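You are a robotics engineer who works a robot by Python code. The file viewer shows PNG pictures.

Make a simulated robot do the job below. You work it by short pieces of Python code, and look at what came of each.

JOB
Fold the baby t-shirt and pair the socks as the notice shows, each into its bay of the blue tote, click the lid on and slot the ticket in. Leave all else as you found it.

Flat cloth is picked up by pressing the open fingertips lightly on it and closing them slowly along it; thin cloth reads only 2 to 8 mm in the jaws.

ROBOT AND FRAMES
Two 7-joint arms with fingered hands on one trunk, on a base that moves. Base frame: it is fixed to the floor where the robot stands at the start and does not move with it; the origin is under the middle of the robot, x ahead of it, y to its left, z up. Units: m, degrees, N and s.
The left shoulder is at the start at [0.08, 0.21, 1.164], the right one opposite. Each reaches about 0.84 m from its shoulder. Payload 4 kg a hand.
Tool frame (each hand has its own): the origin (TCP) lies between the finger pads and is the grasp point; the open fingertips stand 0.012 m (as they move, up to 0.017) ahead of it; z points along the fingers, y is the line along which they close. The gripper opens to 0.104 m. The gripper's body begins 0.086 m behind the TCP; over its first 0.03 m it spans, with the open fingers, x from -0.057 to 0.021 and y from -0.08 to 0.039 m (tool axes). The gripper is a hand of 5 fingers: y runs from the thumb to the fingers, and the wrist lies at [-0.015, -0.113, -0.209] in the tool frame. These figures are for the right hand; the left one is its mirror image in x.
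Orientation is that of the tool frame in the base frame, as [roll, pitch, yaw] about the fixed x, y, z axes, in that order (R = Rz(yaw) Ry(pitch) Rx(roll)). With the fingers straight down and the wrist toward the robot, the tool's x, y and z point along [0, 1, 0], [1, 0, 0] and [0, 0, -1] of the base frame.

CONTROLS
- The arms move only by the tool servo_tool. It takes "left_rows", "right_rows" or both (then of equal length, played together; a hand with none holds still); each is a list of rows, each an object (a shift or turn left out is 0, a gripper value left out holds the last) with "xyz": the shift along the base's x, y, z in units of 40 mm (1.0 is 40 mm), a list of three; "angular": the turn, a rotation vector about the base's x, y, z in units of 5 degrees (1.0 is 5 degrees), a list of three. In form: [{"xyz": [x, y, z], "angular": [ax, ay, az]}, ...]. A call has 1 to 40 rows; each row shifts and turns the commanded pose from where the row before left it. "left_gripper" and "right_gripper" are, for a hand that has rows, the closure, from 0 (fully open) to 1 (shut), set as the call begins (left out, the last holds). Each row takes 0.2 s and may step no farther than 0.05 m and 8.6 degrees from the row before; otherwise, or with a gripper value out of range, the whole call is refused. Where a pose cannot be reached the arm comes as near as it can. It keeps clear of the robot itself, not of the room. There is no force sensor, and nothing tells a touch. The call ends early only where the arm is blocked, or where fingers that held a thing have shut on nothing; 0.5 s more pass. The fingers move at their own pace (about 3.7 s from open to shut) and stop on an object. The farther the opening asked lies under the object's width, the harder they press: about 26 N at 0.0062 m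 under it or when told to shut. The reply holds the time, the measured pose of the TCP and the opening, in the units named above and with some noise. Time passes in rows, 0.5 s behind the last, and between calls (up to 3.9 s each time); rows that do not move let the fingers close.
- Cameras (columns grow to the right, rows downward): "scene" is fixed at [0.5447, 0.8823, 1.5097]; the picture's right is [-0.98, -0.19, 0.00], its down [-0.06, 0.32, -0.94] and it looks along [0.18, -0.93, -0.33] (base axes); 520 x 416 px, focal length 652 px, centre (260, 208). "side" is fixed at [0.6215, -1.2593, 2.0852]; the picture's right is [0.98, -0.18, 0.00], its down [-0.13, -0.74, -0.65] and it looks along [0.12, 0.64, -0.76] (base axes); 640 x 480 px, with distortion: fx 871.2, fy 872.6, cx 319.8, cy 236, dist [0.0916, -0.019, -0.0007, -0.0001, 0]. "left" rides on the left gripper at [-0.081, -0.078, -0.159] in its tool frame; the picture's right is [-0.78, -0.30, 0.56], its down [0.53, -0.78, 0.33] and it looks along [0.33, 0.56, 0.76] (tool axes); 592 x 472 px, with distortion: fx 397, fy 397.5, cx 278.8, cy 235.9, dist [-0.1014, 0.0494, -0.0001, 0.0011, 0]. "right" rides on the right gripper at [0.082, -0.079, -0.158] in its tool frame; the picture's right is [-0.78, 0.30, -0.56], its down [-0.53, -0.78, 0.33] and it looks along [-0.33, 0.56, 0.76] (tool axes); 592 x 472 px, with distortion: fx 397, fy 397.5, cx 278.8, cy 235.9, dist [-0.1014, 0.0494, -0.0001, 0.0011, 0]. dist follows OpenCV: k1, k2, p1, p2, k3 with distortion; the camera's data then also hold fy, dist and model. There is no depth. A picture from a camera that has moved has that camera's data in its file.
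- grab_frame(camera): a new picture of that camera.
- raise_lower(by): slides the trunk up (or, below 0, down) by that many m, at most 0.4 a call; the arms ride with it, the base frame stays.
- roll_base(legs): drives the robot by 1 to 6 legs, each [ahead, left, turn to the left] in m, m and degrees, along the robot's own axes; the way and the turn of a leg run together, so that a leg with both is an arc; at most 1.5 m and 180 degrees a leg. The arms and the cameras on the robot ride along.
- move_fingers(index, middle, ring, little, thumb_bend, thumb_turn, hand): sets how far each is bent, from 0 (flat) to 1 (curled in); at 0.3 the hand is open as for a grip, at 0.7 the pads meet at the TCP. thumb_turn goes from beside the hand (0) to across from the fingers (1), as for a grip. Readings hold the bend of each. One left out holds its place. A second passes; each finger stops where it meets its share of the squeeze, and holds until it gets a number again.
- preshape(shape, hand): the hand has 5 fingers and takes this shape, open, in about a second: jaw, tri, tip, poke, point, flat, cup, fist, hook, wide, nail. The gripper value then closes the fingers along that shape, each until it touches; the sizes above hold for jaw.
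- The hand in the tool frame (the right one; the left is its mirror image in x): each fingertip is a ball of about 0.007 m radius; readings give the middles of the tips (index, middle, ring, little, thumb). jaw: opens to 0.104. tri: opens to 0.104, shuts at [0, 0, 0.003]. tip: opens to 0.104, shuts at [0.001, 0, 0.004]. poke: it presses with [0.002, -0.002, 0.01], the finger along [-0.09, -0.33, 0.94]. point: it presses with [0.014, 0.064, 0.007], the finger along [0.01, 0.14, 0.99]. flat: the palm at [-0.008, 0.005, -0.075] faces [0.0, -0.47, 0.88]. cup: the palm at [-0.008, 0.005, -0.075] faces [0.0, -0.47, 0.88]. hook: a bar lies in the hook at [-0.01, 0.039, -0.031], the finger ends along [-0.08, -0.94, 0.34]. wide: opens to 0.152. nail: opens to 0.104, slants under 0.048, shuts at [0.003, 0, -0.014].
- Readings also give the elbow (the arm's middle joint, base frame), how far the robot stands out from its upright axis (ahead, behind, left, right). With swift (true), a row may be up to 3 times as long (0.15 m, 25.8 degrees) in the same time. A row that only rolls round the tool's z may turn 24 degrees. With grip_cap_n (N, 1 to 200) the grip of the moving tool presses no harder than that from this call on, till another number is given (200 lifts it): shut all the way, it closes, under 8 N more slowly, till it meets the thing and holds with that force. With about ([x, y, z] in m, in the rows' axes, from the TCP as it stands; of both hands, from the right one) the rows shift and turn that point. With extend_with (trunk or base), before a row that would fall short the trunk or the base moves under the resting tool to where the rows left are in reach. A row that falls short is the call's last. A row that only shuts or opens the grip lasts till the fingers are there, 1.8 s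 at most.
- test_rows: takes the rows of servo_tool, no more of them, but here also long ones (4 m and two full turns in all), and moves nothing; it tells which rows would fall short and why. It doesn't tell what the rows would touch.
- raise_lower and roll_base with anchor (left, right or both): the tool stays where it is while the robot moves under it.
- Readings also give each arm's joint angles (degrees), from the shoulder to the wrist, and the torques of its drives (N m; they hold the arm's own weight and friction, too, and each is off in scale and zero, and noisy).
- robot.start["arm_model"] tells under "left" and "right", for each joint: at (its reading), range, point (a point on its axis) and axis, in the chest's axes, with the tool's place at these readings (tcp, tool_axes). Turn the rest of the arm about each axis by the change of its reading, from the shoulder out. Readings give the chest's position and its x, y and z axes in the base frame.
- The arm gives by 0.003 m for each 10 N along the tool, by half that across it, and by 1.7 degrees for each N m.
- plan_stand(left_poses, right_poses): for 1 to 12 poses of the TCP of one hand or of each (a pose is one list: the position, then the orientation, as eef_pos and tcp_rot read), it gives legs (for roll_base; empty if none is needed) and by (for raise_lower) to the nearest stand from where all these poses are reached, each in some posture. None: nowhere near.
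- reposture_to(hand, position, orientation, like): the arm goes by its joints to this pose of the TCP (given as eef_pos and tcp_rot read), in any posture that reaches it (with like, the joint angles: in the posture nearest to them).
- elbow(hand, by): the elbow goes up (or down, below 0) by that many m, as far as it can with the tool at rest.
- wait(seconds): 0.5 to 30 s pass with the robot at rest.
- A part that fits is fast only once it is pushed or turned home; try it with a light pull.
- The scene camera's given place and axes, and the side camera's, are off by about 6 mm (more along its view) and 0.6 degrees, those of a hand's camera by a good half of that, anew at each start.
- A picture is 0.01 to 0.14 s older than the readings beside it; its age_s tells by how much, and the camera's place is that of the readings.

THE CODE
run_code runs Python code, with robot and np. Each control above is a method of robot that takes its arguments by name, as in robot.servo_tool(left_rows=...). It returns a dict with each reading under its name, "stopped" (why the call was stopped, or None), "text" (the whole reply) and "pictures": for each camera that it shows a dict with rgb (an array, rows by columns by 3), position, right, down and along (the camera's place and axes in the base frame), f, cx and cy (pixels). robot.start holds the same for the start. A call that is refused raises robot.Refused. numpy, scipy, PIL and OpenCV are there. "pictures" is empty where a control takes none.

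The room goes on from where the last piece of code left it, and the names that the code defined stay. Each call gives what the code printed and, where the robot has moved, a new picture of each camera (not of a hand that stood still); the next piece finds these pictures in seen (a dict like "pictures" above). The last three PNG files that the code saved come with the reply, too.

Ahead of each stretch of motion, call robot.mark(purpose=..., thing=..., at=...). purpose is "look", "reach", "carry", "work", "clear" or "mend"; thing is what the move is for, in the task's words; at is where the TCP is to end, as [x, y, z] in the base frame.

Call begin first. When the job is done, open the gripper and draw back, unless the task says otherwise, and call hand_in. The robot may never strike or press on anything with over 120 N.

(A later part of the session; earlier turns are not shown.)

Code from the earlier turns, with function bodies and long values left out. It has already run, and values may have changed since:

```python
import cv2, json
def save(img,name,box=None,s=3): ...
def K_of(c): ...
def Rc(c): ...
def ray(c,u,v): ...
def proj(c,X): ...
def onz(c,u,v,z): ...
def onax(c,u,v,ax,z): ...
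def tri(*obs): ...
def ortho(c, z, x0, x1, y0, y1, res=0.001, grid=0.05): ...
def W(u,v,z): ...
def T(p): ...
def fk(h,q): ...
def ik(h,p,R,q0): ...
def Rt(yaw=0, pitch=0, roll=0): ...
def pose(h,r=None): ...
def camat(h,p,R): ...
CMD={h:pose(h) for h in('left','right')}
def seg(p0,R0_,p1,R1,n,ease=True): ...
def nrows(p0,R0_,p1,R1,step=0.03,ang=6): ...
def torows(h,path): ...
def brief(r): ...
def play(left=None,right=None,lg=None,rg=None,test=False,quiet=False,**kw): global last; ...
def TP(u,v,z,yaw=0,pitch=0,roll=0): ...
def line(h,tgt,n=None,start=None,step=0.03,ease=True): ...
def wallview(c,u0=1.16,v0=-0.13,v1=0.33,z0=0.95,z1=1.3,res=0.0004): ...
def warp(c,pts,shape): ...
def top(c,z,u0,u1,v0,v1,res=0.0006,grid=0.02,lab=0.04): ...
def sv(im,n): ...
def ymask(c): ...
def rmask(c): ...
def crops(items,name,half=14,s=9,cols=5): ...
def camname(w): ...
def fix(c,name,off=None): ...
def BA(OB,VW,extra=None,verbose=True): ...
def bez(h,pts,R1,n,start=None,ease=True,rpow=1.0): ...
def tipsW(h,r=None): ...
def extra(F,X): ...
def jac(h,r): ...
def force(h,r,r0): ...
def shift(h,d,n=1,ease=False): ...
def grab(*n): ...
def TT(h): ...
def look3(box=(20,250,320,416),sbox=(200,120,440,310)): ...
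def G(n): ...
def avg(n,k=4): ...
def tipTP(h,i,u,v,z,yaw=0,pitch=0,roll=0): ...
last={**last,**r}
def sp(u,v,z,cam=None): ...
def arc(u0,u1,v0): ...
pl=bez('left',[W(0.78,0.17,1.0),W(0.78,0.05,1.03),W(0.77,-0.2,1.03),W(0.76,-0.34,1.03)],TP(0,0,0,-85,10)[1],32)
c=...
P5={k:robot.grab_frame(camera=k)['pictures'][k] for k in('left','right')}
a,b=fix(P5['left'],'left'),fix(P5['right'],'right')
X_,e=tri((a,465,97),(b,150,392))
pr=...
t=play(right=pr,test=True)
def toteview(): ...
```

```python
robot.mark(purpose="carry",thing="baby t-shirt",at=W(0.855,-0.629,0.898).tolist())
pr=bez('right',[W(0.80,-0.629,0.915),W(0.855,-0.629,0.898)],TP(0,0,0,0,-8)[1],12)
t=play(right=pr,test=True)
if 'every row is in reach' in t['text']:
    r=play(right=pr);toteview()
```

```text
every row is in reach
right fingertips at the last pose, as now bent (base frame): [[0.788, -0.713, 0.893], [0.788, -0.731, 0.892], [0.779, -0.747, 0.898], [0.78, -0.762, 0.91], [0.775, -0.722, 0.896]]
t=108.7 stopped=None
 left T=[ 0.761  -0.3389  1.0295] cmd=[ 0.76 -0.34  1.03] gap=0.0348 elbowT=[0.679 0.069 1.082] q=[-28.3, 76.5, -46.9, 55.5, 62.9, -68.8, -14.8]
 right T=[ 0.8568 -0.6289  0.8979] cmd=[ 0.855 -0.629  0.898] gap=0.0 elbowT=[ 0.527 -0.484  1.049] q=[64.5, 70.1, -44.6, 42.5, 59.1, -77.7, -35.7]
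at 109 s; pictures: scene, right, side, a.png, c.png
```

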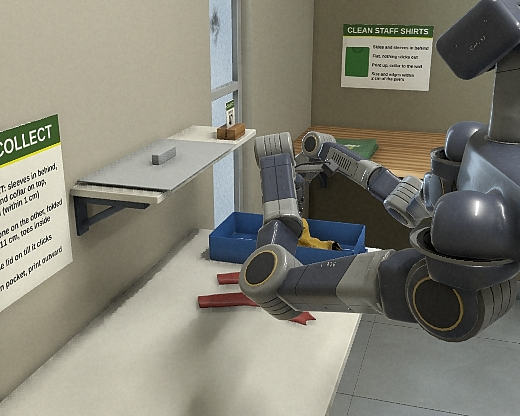

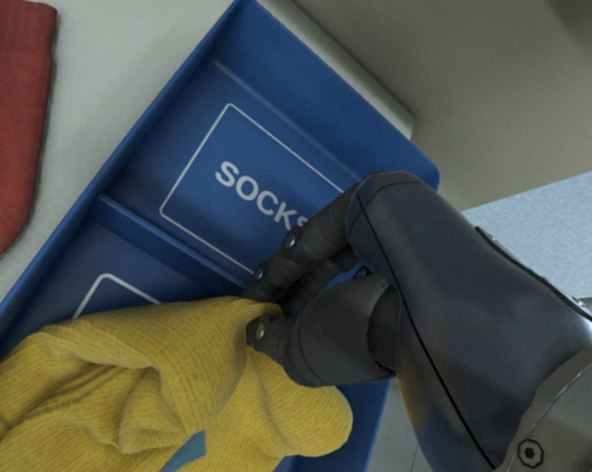

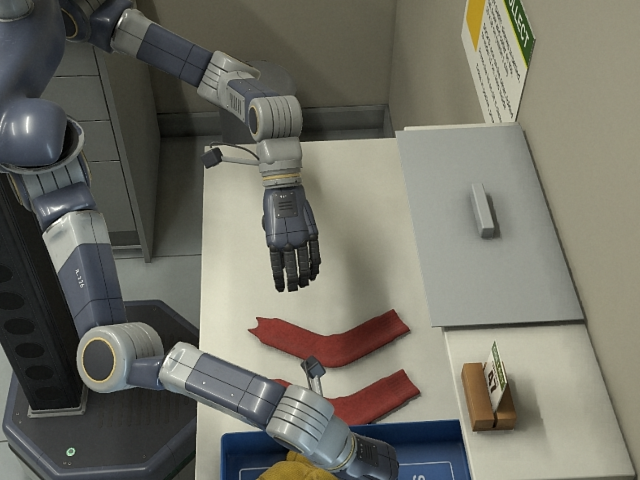

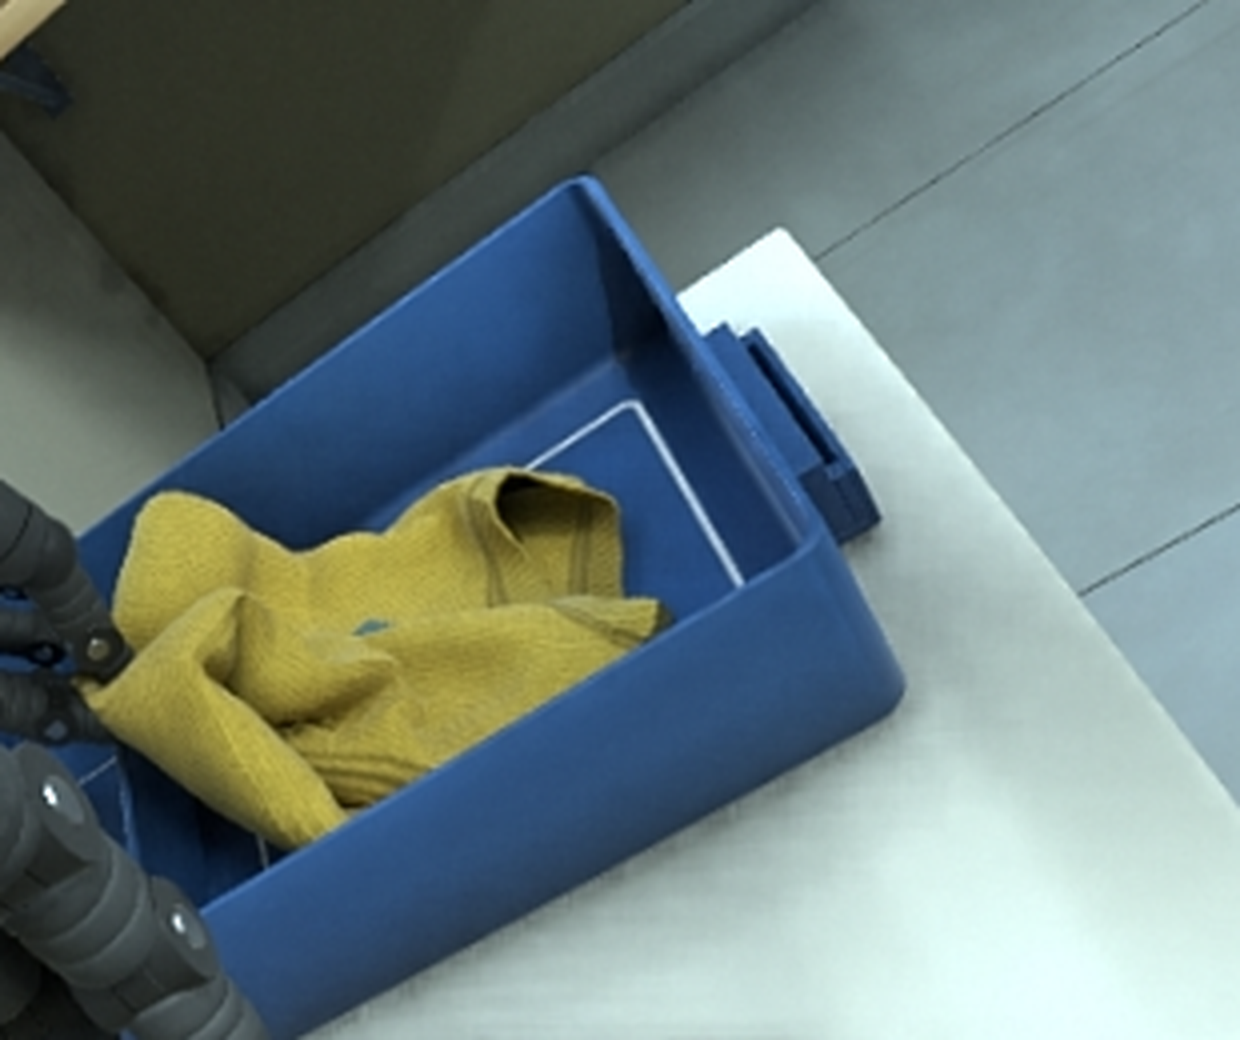

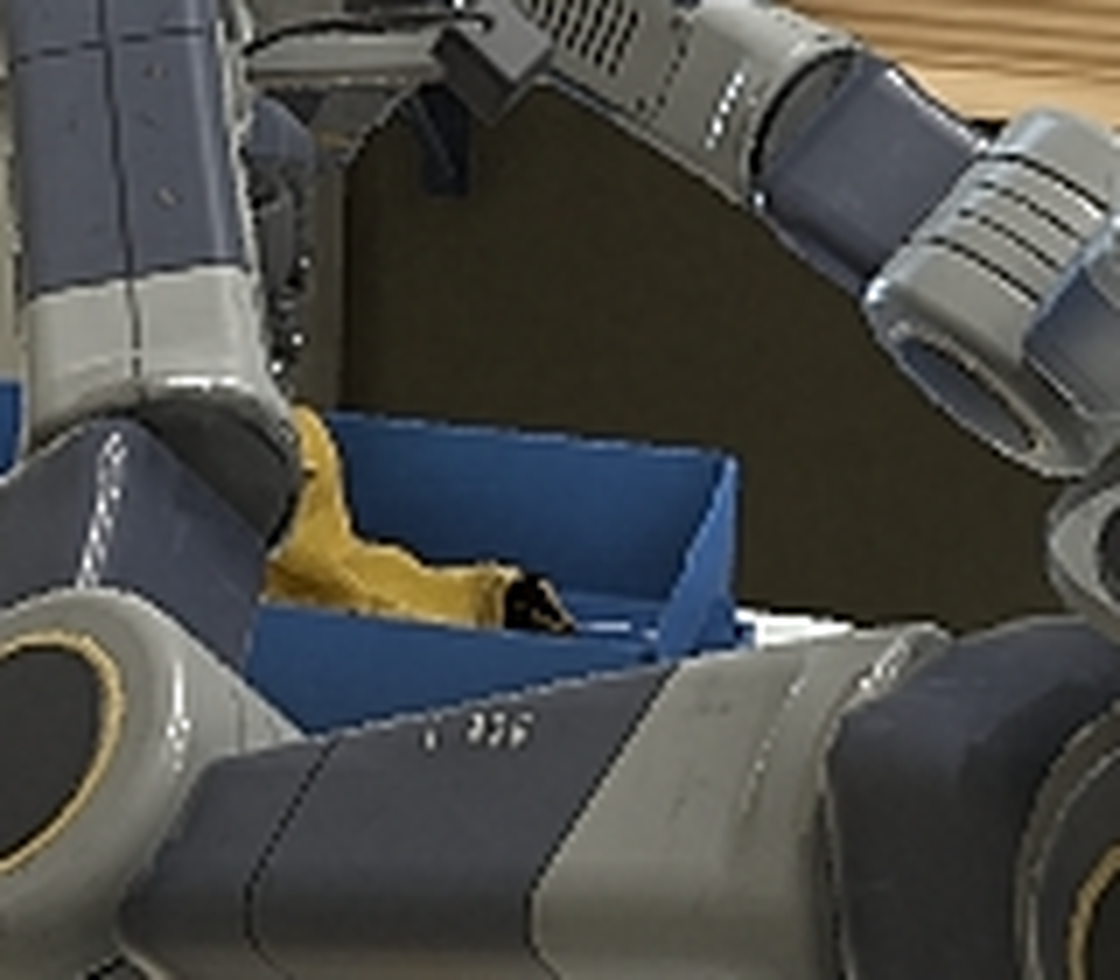

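```python
robot.mark(purpose="carry",thing="baby t-shirt",at=W(0.832,-0.629,0.848).tolist())
pr=bez('right',[W(0.838,-0.629,0.875),W(0.831,-0.629,0.848)],TP(0,0,0,0,-2)[1],9)
t=play(right=pr,test=True)
if 'every row is in reach' in t['text']:
    r=play(right=pr);toteview()
```

```text
every row is in reach
right fingertips at the last pose, as now bent (base frame): [[0.765, -0.71, 0.844], [0.765, -0.728, 0.843], [0.755, -0.745, 0.848], [0.755, -0.76, 0.86], [0.752, -0.719, 0.845]]
t=110.9 stopped=None
 left T=[ 0.761  -0.3386  1.0296] cmd=[ 0.76 -0.34  1.03] gap=0.0348 elbowT=[0.679 0.069 1.082] q=[-28.3, 76.5, -46.9, 55.4, 62.9, -68.8, -14.8]
 right T=[ 0.8328 -0.6286  0.8498] cmd=[ 0.831 -0.629  0.848] gap=0.0 elbowT=[ 0.485 -0.472  1.003] q=[71.9, 60.1, -45.6, 51.0, 60.4, -71.4, -39.6]
at 111 s; pictures: scene, right, side, a.png, c.png
```

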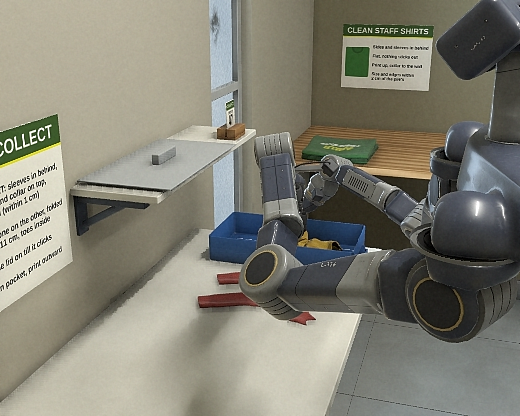

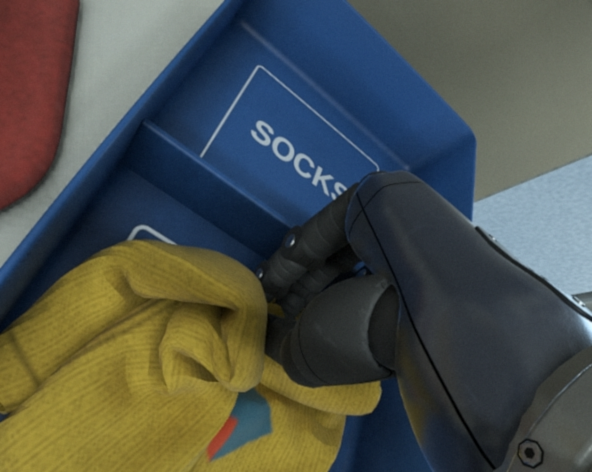

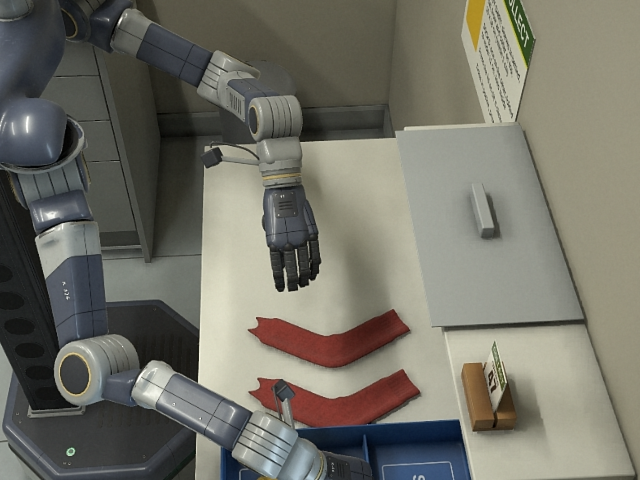

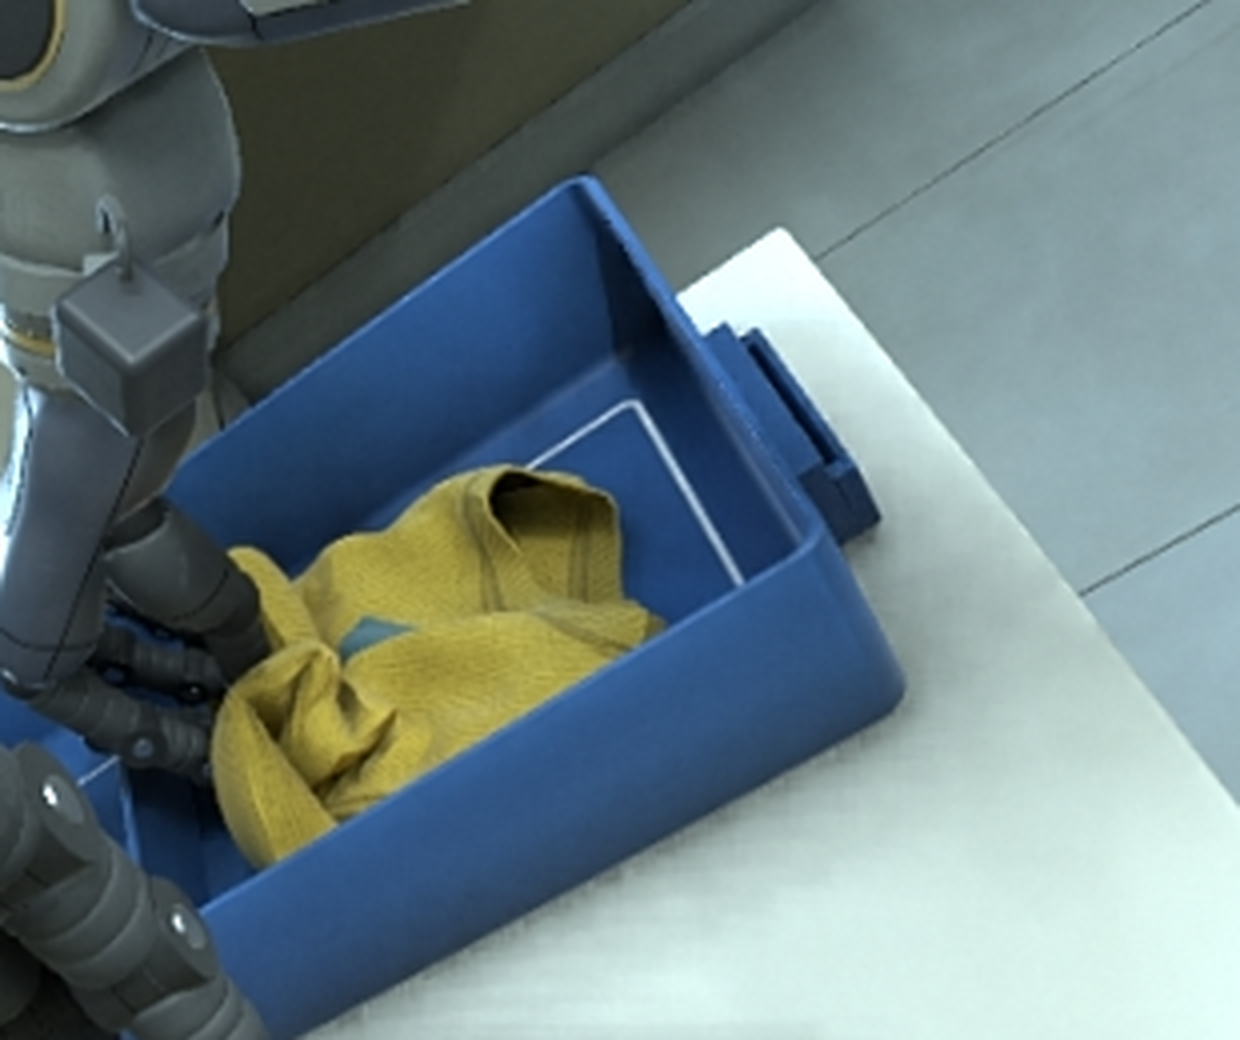

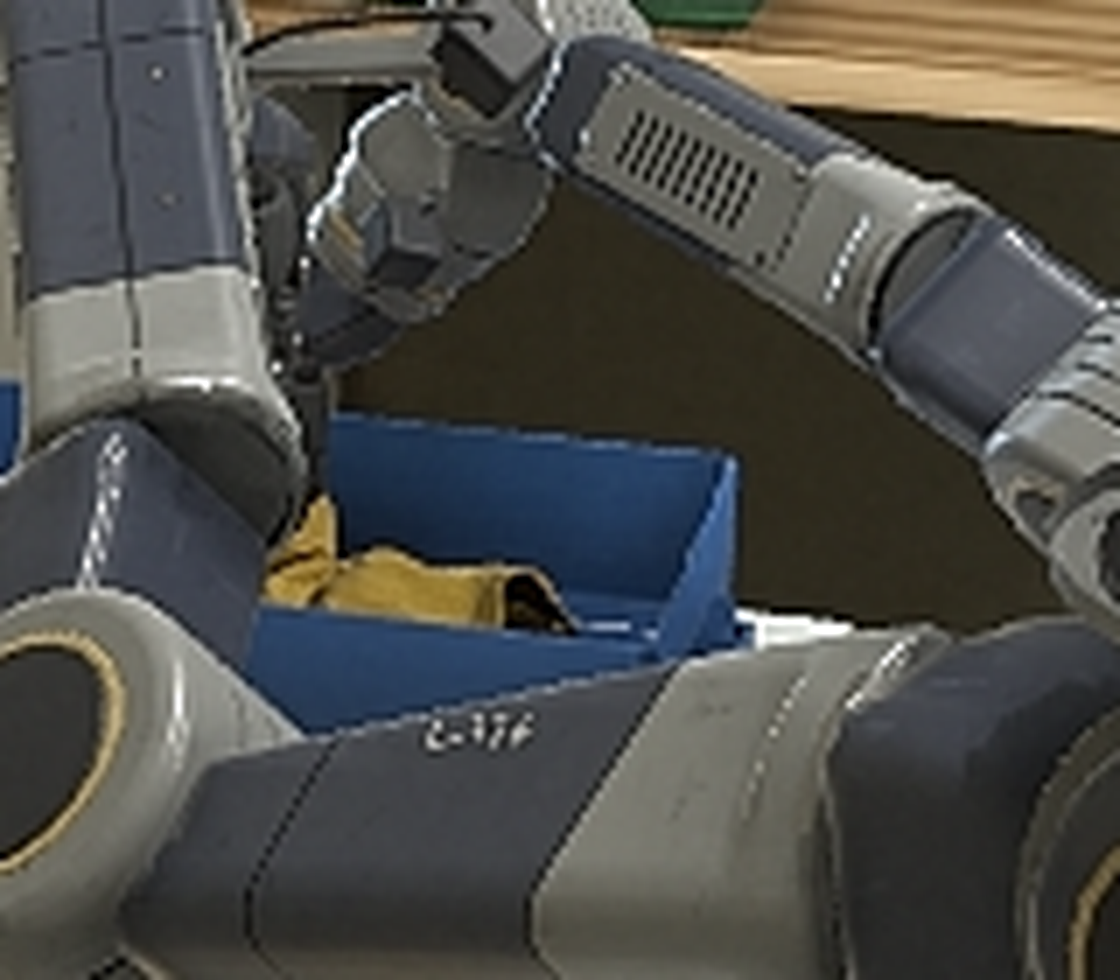

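```python
robot.mark(purpose="clear",thing="baby t-shirt",at=W(0.80,-0.66,0.99).tolist())
pr=line('right',TP(0.829,-0.629,0.856,0,0),n=4,ease=False)
pr+=bez('right',[W(0.835,-0.629,0.92),W(0.80,-0.68,0.99)],TP(0,0,0,0,-12)[1],9,start=pr[-1])
t=play(right=pr,test=True)
if 'every row is in reach' in t['text']:
    r=play(right=pr,rg=0.8);toteview()
    sv(np.hstack([top(G('left'),0.84,0.62,0.92,-0.76,-0.50,res=0.0004),top(G('right'),0.84,0.62,0.92,-0.76,-0.50,res=0.0004)]),'b.png')
```

```text
every row is in reach
right fingertips at the last pose, as now bent (base frame): [[0.727, -0.757, 0.985], [0.727, -0.775, 0.984], [0.718, -0.792, 0.99], [0.72, -0.807, 1.002], [0.715, -0.766, 0.988]]
t=114.0 stopped=None
 left T=[ 0.761  -0.339   1.0295] cmd=[ 0.76 -0.34  1.03] gap=0.0348 elbowT=[0.68  0.069 1.081] q=[-28.3, 76.6, -46.9, 55.5, 62.9, -68.8, -14.8]
 right T=[ 0.8016 -0.6795  0.9905] cmd=[ 0.8  -0.68  0.99] gap=0.0194 elbowT=[ 0.518 -0.507  1.116] q=[67.9, 83.4, -43.6, 34.2, 63.0, -89.3, -41.4]
at 114 s; pictures: scene, right, side, a.png, c.png, b.png
```

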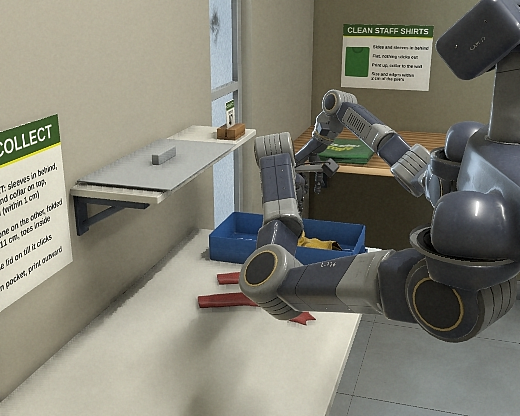

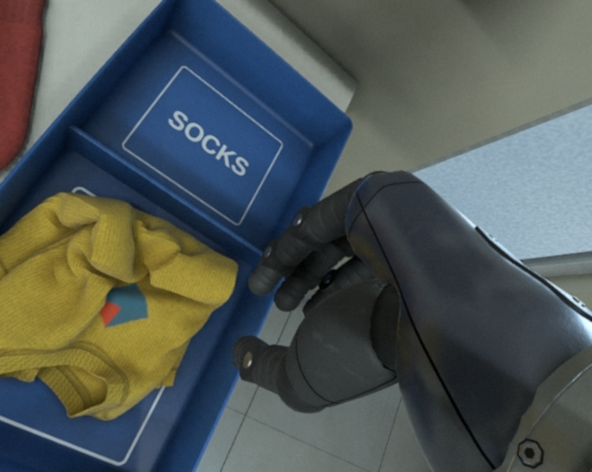

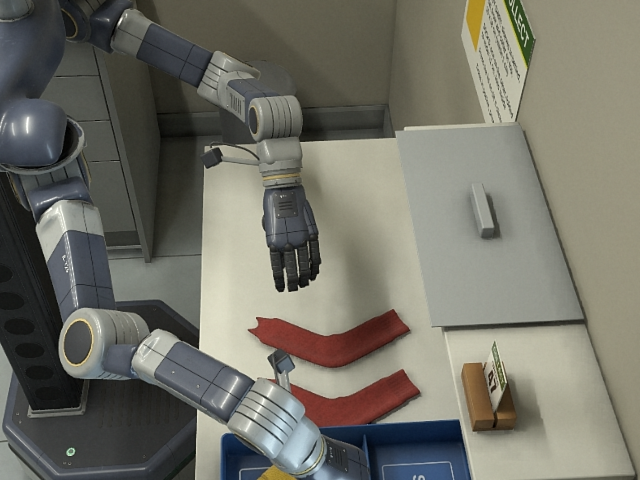

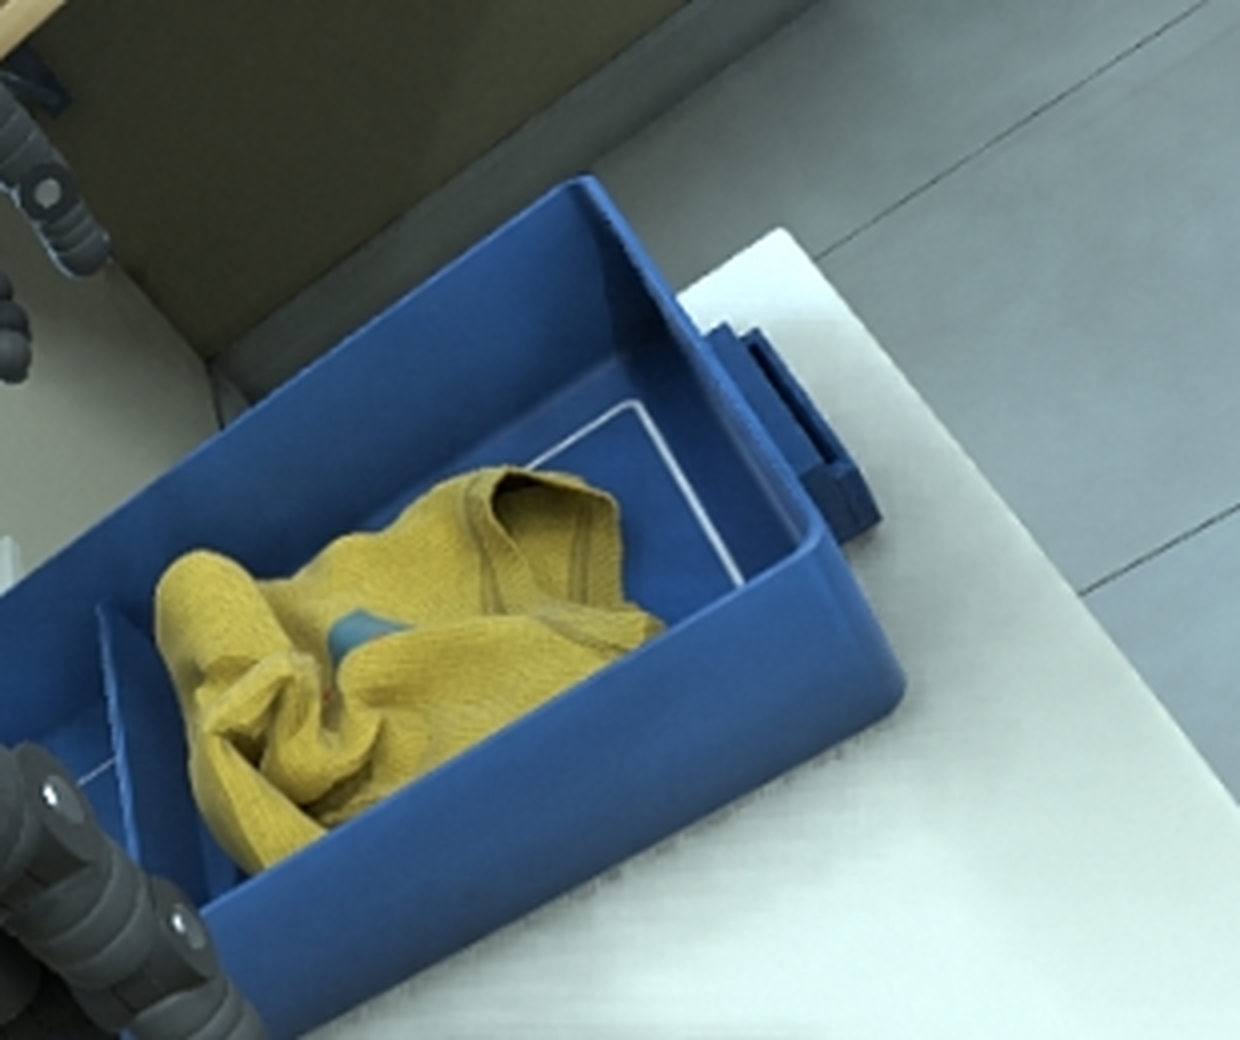

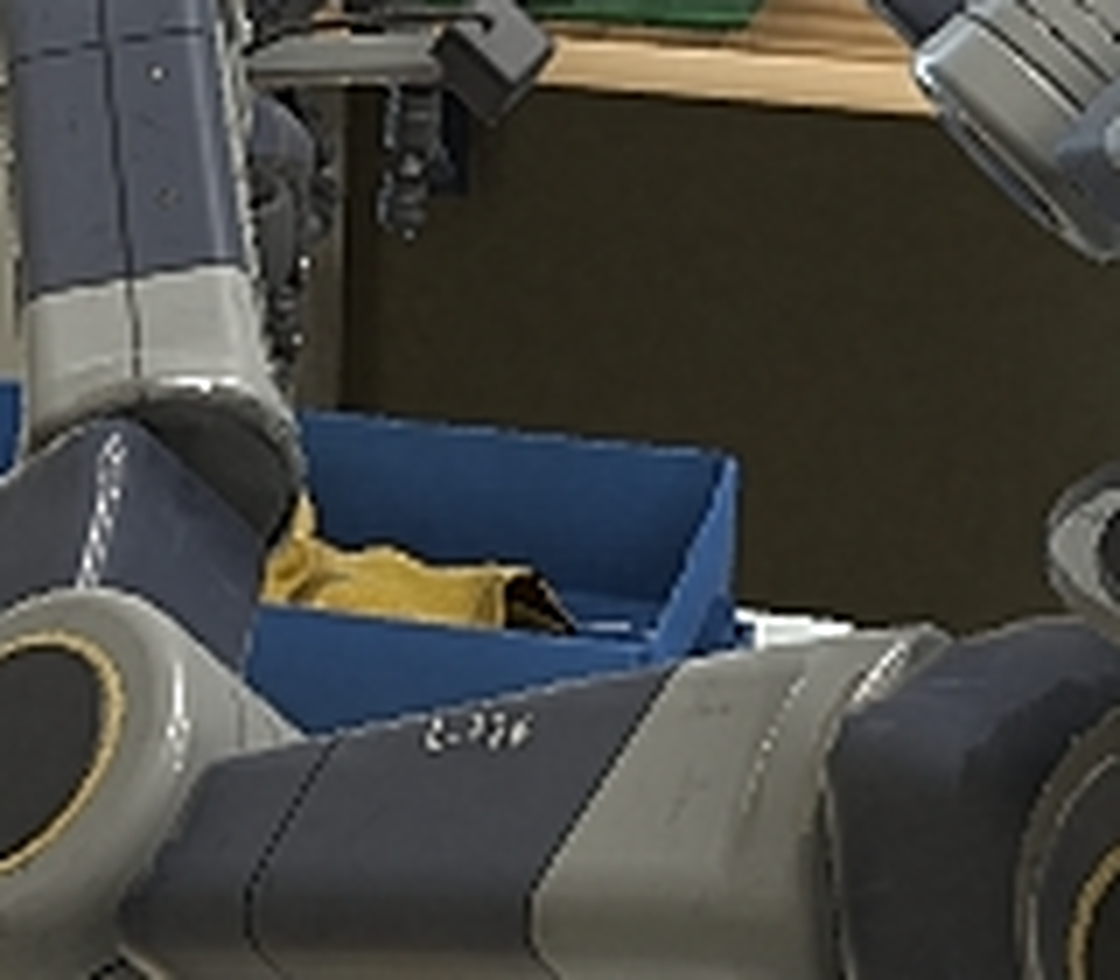

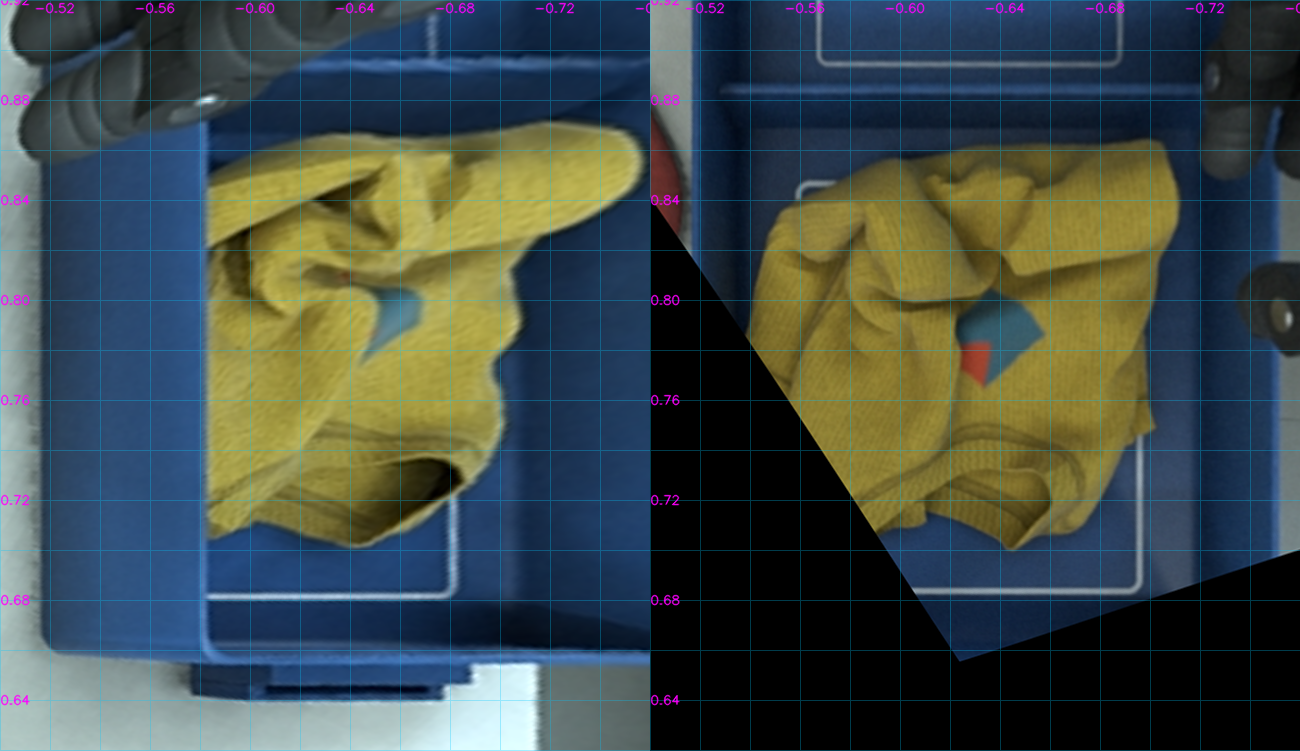

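```python
a,b,c=avg('left'),avg('right'),avg('scene')
def gridcrop(cam,box,s,name=None,step=10,gam=0.8):
    x0,y0,x1,y1=box
    M=np.array([[1/s,0,x0],[0,1/s,y0]],float)
    t=cv2.warpAffine(cam['rgb'],M,(int((x1-x0)*s),int((y1-y0)*s)),flags=cv2.INTER_CUBIC|cv2.WARP_INVERSE_MAP)
    t=np.ascontiguousarray((255*(t/255.)**gam).astype('u1'))
    for x in range(int(np.ceil(x0/step))*step,x1,step):
        for y in range(int(np.ceil(y0/step))*step,y1,step):
            cv2.circle(t,(int((x-x0)*s),int((y-y0)*s)),1,(255,0,255),-1)
        if x%(2*step)==0:cv2.putText(t,str(x),(int((x-x0)*s)-12,12),0,0.45,(255,255,255),1,cv2.LINE_AA)
    for y in range(int(np.ceil(y0/step))*step,y1,step):
        if y%(2*step)==0:cv2.putText(t,str(y),(0,int((y-y0)*s)+4),0,0.45,(255,255,255),1,cv2.LINE_AA)
    if name:sv(t,name)
    return t
gridcrop(b,(0,170,260,440),4.5,'a.png');gridcrop(a,(250,100,410,235),7.5,'b.png');gridcrop(c,(285,205,375,265),12,'c.png')
```

```text
at 114 s; pictures: a.png, b.png, c.png
```

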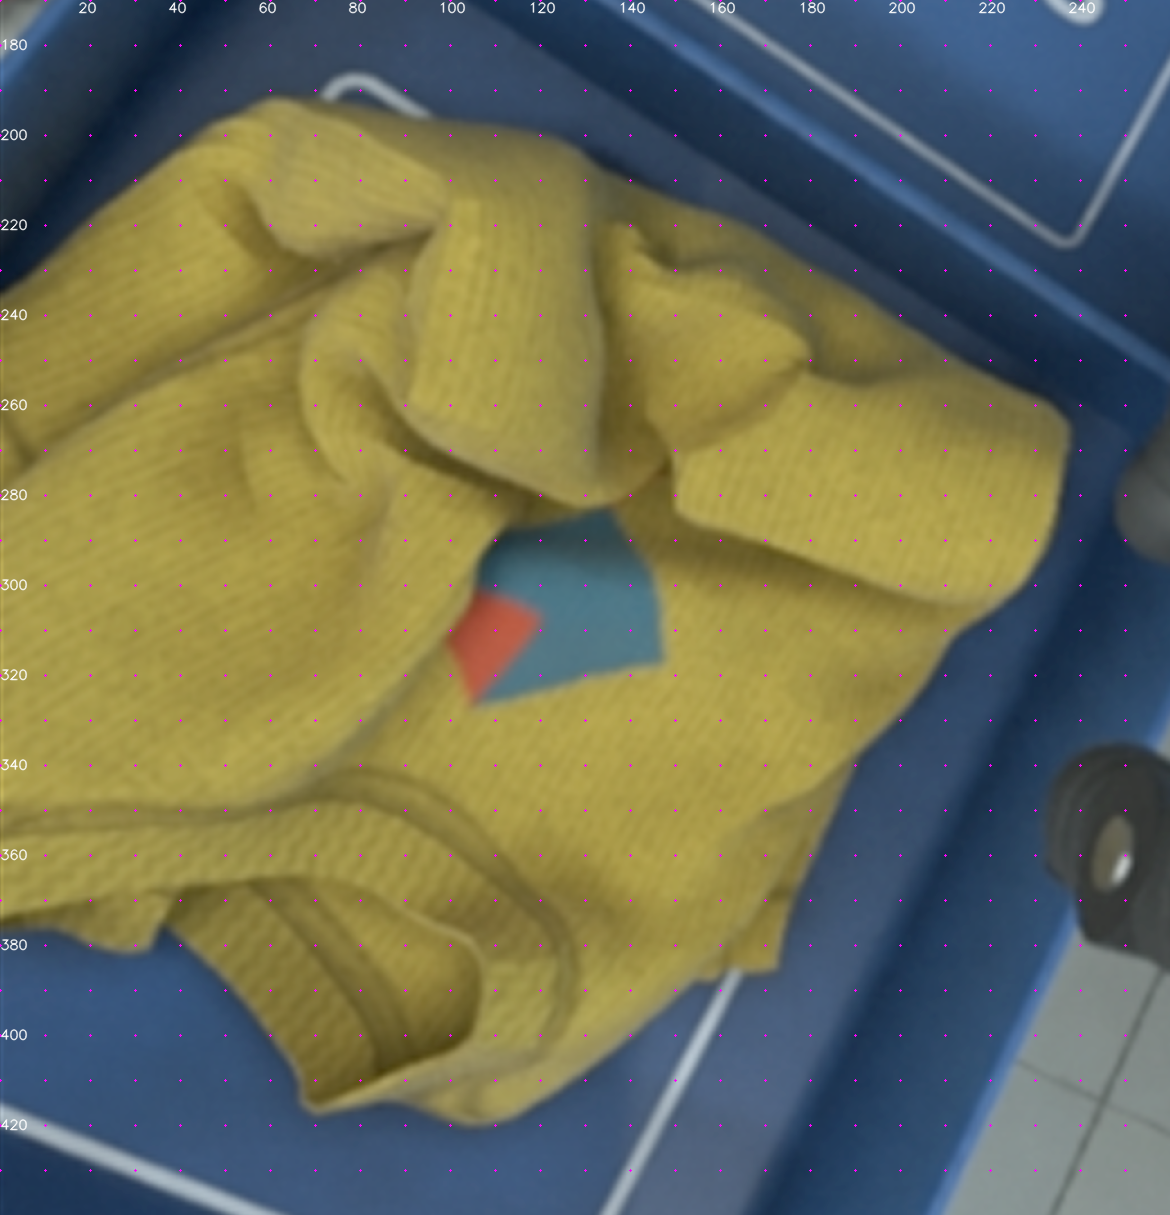

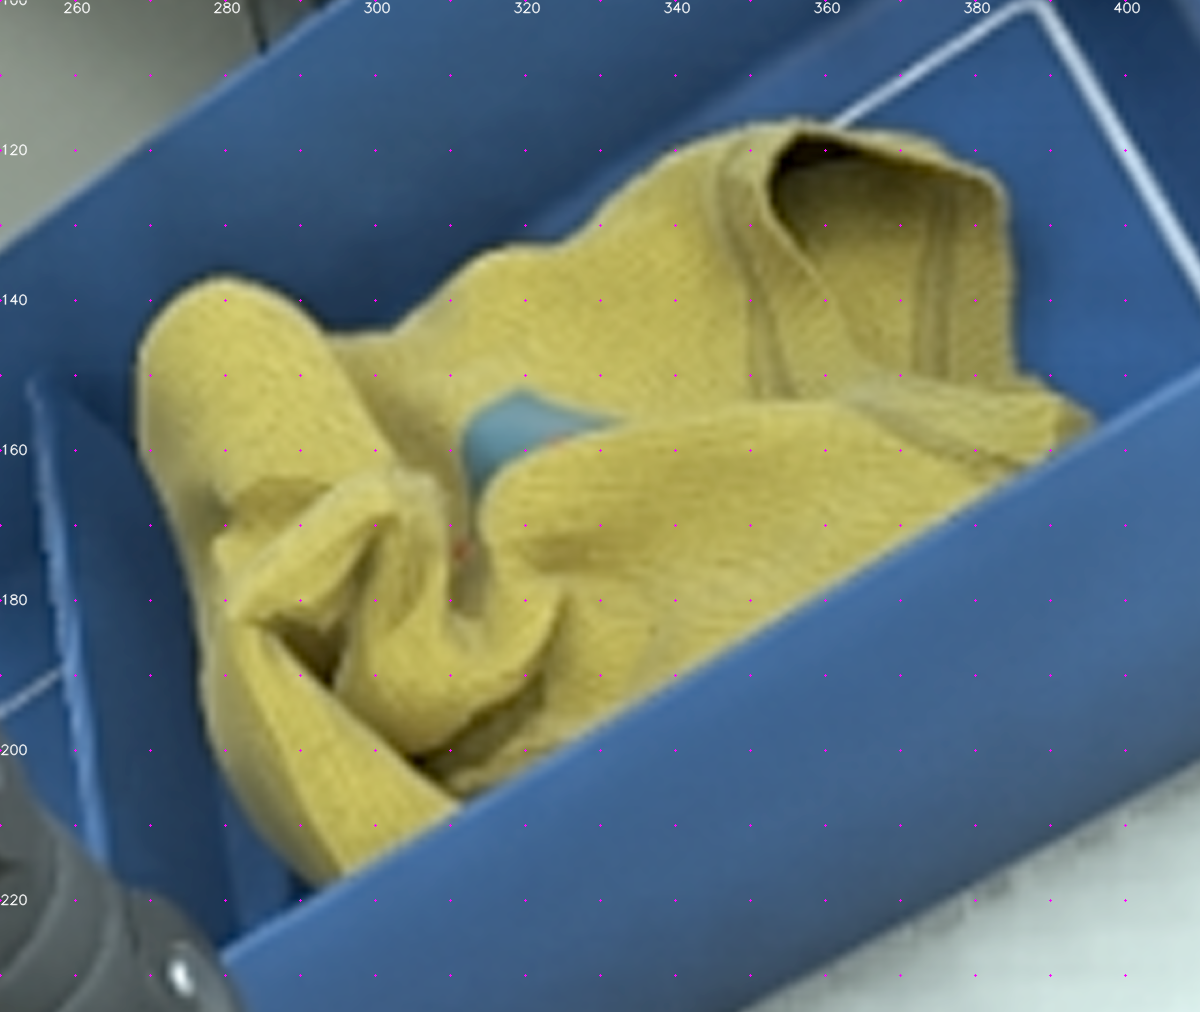

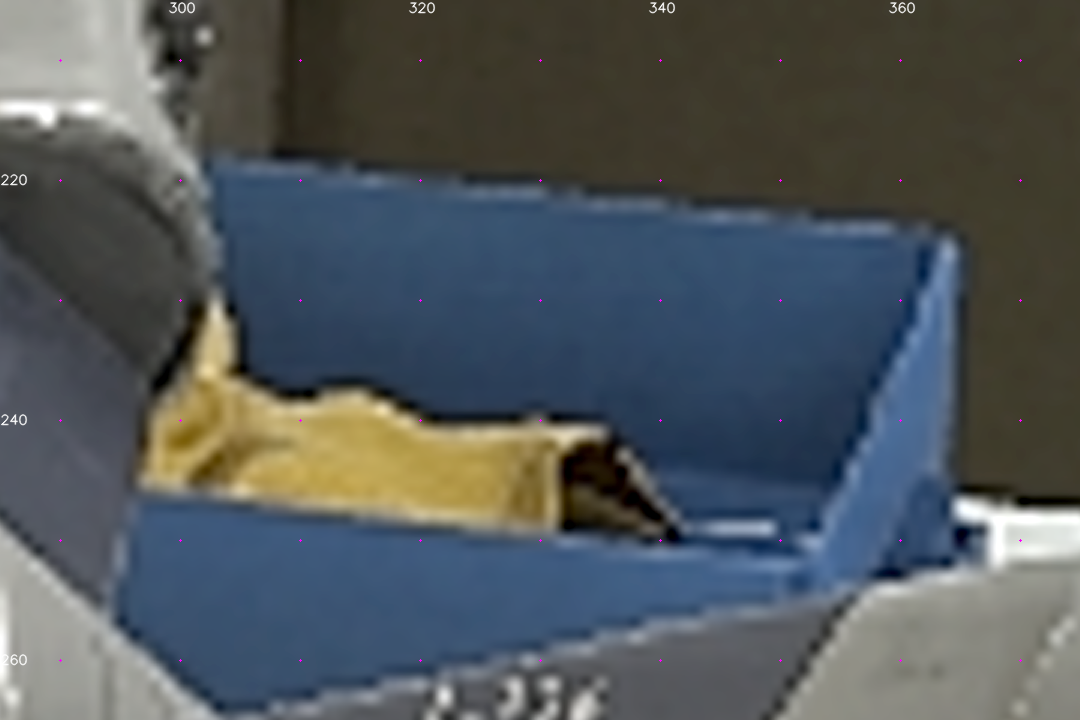

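```python
robot.mark(purpose="mend",thing="baby t-shirt",at=W(0.72,-0.67,0.92).tolist())
r=robot.roll_base(legs=[[0.005,-0.36,0]],anchor='both');last={**last,**r}
print(r['text'])
for h in('left','right'):CMD[h]=pose(h)
brief(r);print(T([*r['robot x, y, heading'][:2],0]))
```

```text
time: 121.7
left_eef_pos: [0.7182, -0.4231, 1.0301]
left_tcp_rot: [170.0, -0.1, -1.1]
left_finger_gap: 0.0348
left_shape: jaw
left_bend: [0.56, 0.56, 0.56, 0.56, 0.57, 1.0]
left_fingertips: [[-0.0065, 0.0251, 0.0038], [0.0113, 0.0253, 0.0034], [0.027, 0.0256, 0.0003], [0.0425, 0.0269, -0.0119], [0.0003, -0.0256, 0.0031]]
left_joint angles: [25.4, 55.2, -37.8, 103.6, 81.4, -99.9, -26.4]
left_joint torques: [-0.4, 7.55, 2.49, 1.61, 0.42, 1.35, -0.02]
left_elbow: [0.623, -0.126, 0.98]
right_eef_pos: [0.7202, -0.7659, 0.9899]
right_tcp_rot: [-167.8, 0.2, 83.6]
right_finger_gap: 0.0194
right_shape: jaw
right_bend: [0.62, 0.62, 0.63, 0.62, 0.63, 1.0]
right_fingertips: [[0.0055, 0.017, 0.0039], [-0.0111, 0.0165, 0.0043], [-0.0273, 0.0173, 0.0], [-0.0434, 0.0202, -0.0112], [0.0004, -0.0192, 0.0034]]
right_joint angles: [59.3, 64.0, -52.9, 106.0, 56.1, -107.7, 23.7]
right_joint torques: [-0.11, 11.38, 3.85, 2.42, -0.13, 0.39, 0.09]
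right_elbow: [0.451, -0.88, 1.022]
trunk travel left (down, up): [-0.539, 0.301]
robot x, y, heading: [0.2952, -0.4148, -5.9]
stands out: [0.52, 0.27, 0.39, 0.52]
chest position: [0.3025, -0.4162, 1.1641]
chest axes: [[0.9939, -0.1105, -0.0026], [0.1105, 0.9939, 0.0007], [0.0025, -0.0009, 1.0]]
t=121.7 stopped=None
 left T=[ 0.7605 -0.3413  1.0301] cmd=[ 0.7605 -0.3413  1.0301] gap=0.0348 elbowT=[ 0.633 -0.057  0.98 ] q=[25.4, 55.2, -37.8, 103.6, 81.4, -99.9, -26.4]
 right T=[ 0.8003 -0.6818  0.9899] cmd=[ 0.8003 -0.6818  0.9899] gap=0.0194 elbowT=[ 0.545 -0.825  1.022] q=[59.3, 64.0, -52.9, 106.0, 56.1, -107.7, 23.7]
[ 0.3391 -0.3797  0.    ]
at 122 s; pictures: scene, side
```

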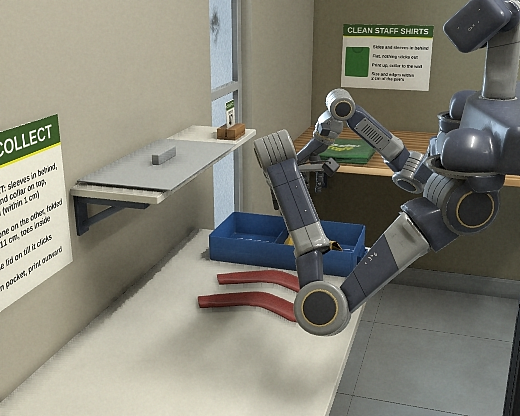

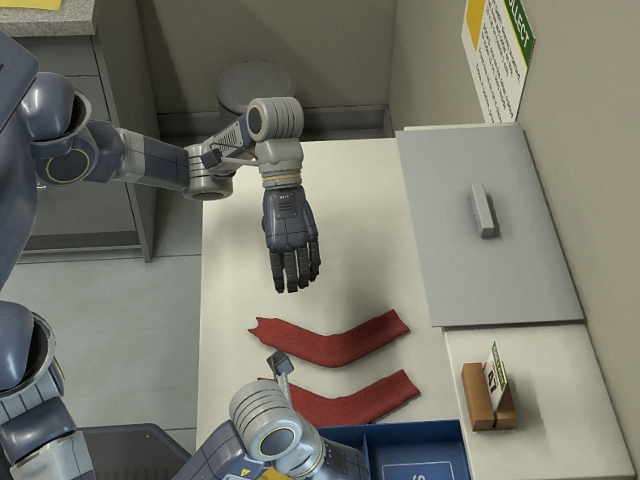

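```python
gl=TP(0.735,-0.555,0.945,-35);gr=TP(0.735,-0.70,0.945,35)
pl=bez('left',[W(0.74,-0.5,1.0),gl[0]],gl[1],12);pr=line('right',gr,n=12)
t=play(left=pl,right=pr,test=True)
if 'every row is in reach' in t['text']:
    robot.mark(purpose="mend",thing="baby t-shirt",at=gl[0].tolist())
    r=play(left=pl,right=pr,lg=0.7,rg=0.7)
    a,b=avg('left',2),avg('right',2)
    sv(np.hstack([top(a,0.84,0.62,0.92,-0.76,-0.50,res=0.0004),top(b,0.84,0.62,0.92,-0.76,-0.50,res=0.0004)]),'b.png')
```

```text
every row is in reach
left fingertips at the last pose, as now bent (base frame): [[0.684, -0.654, 0.941], [0.695, -0.641, 0.941], [0.706, -0.629, 0.945], [0.718, -0.619, 0.957], [0.651, -0.616, 0.942]]
right fingertips at the last pose, as now bent (base frame): [[0.665, -0.764, 0.94], [0.674, -0.779, 0.941], [0.682, -0.793, 0.945], [0.692, -0.805, 0.957], [0.637, -0.786, 0.941]]
t=124.6 stopped=None
 left T=[ 0.735  -0.5546  0.9448] cmd=[ 0.735 -0.555  0.945] gap=0.0327 elbowT=[ 0.668 -0.221  0.999] q=[-15.7, 58.4, -57.7, 93.9, 25.4, -95.7, 46.6]
 right T=[ 0.735  -0.7004  0.9443] cmd=[ 0.735 -0.7    0.945] gap=0.0289 elbowT=[ 0.424 -0.806  0.956] q=[85.1, 48.0, -58.1, 114.2, 72.8, -96.2, -24.2]
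at 125 s; pictures: scene, right, left, side, b.png
```

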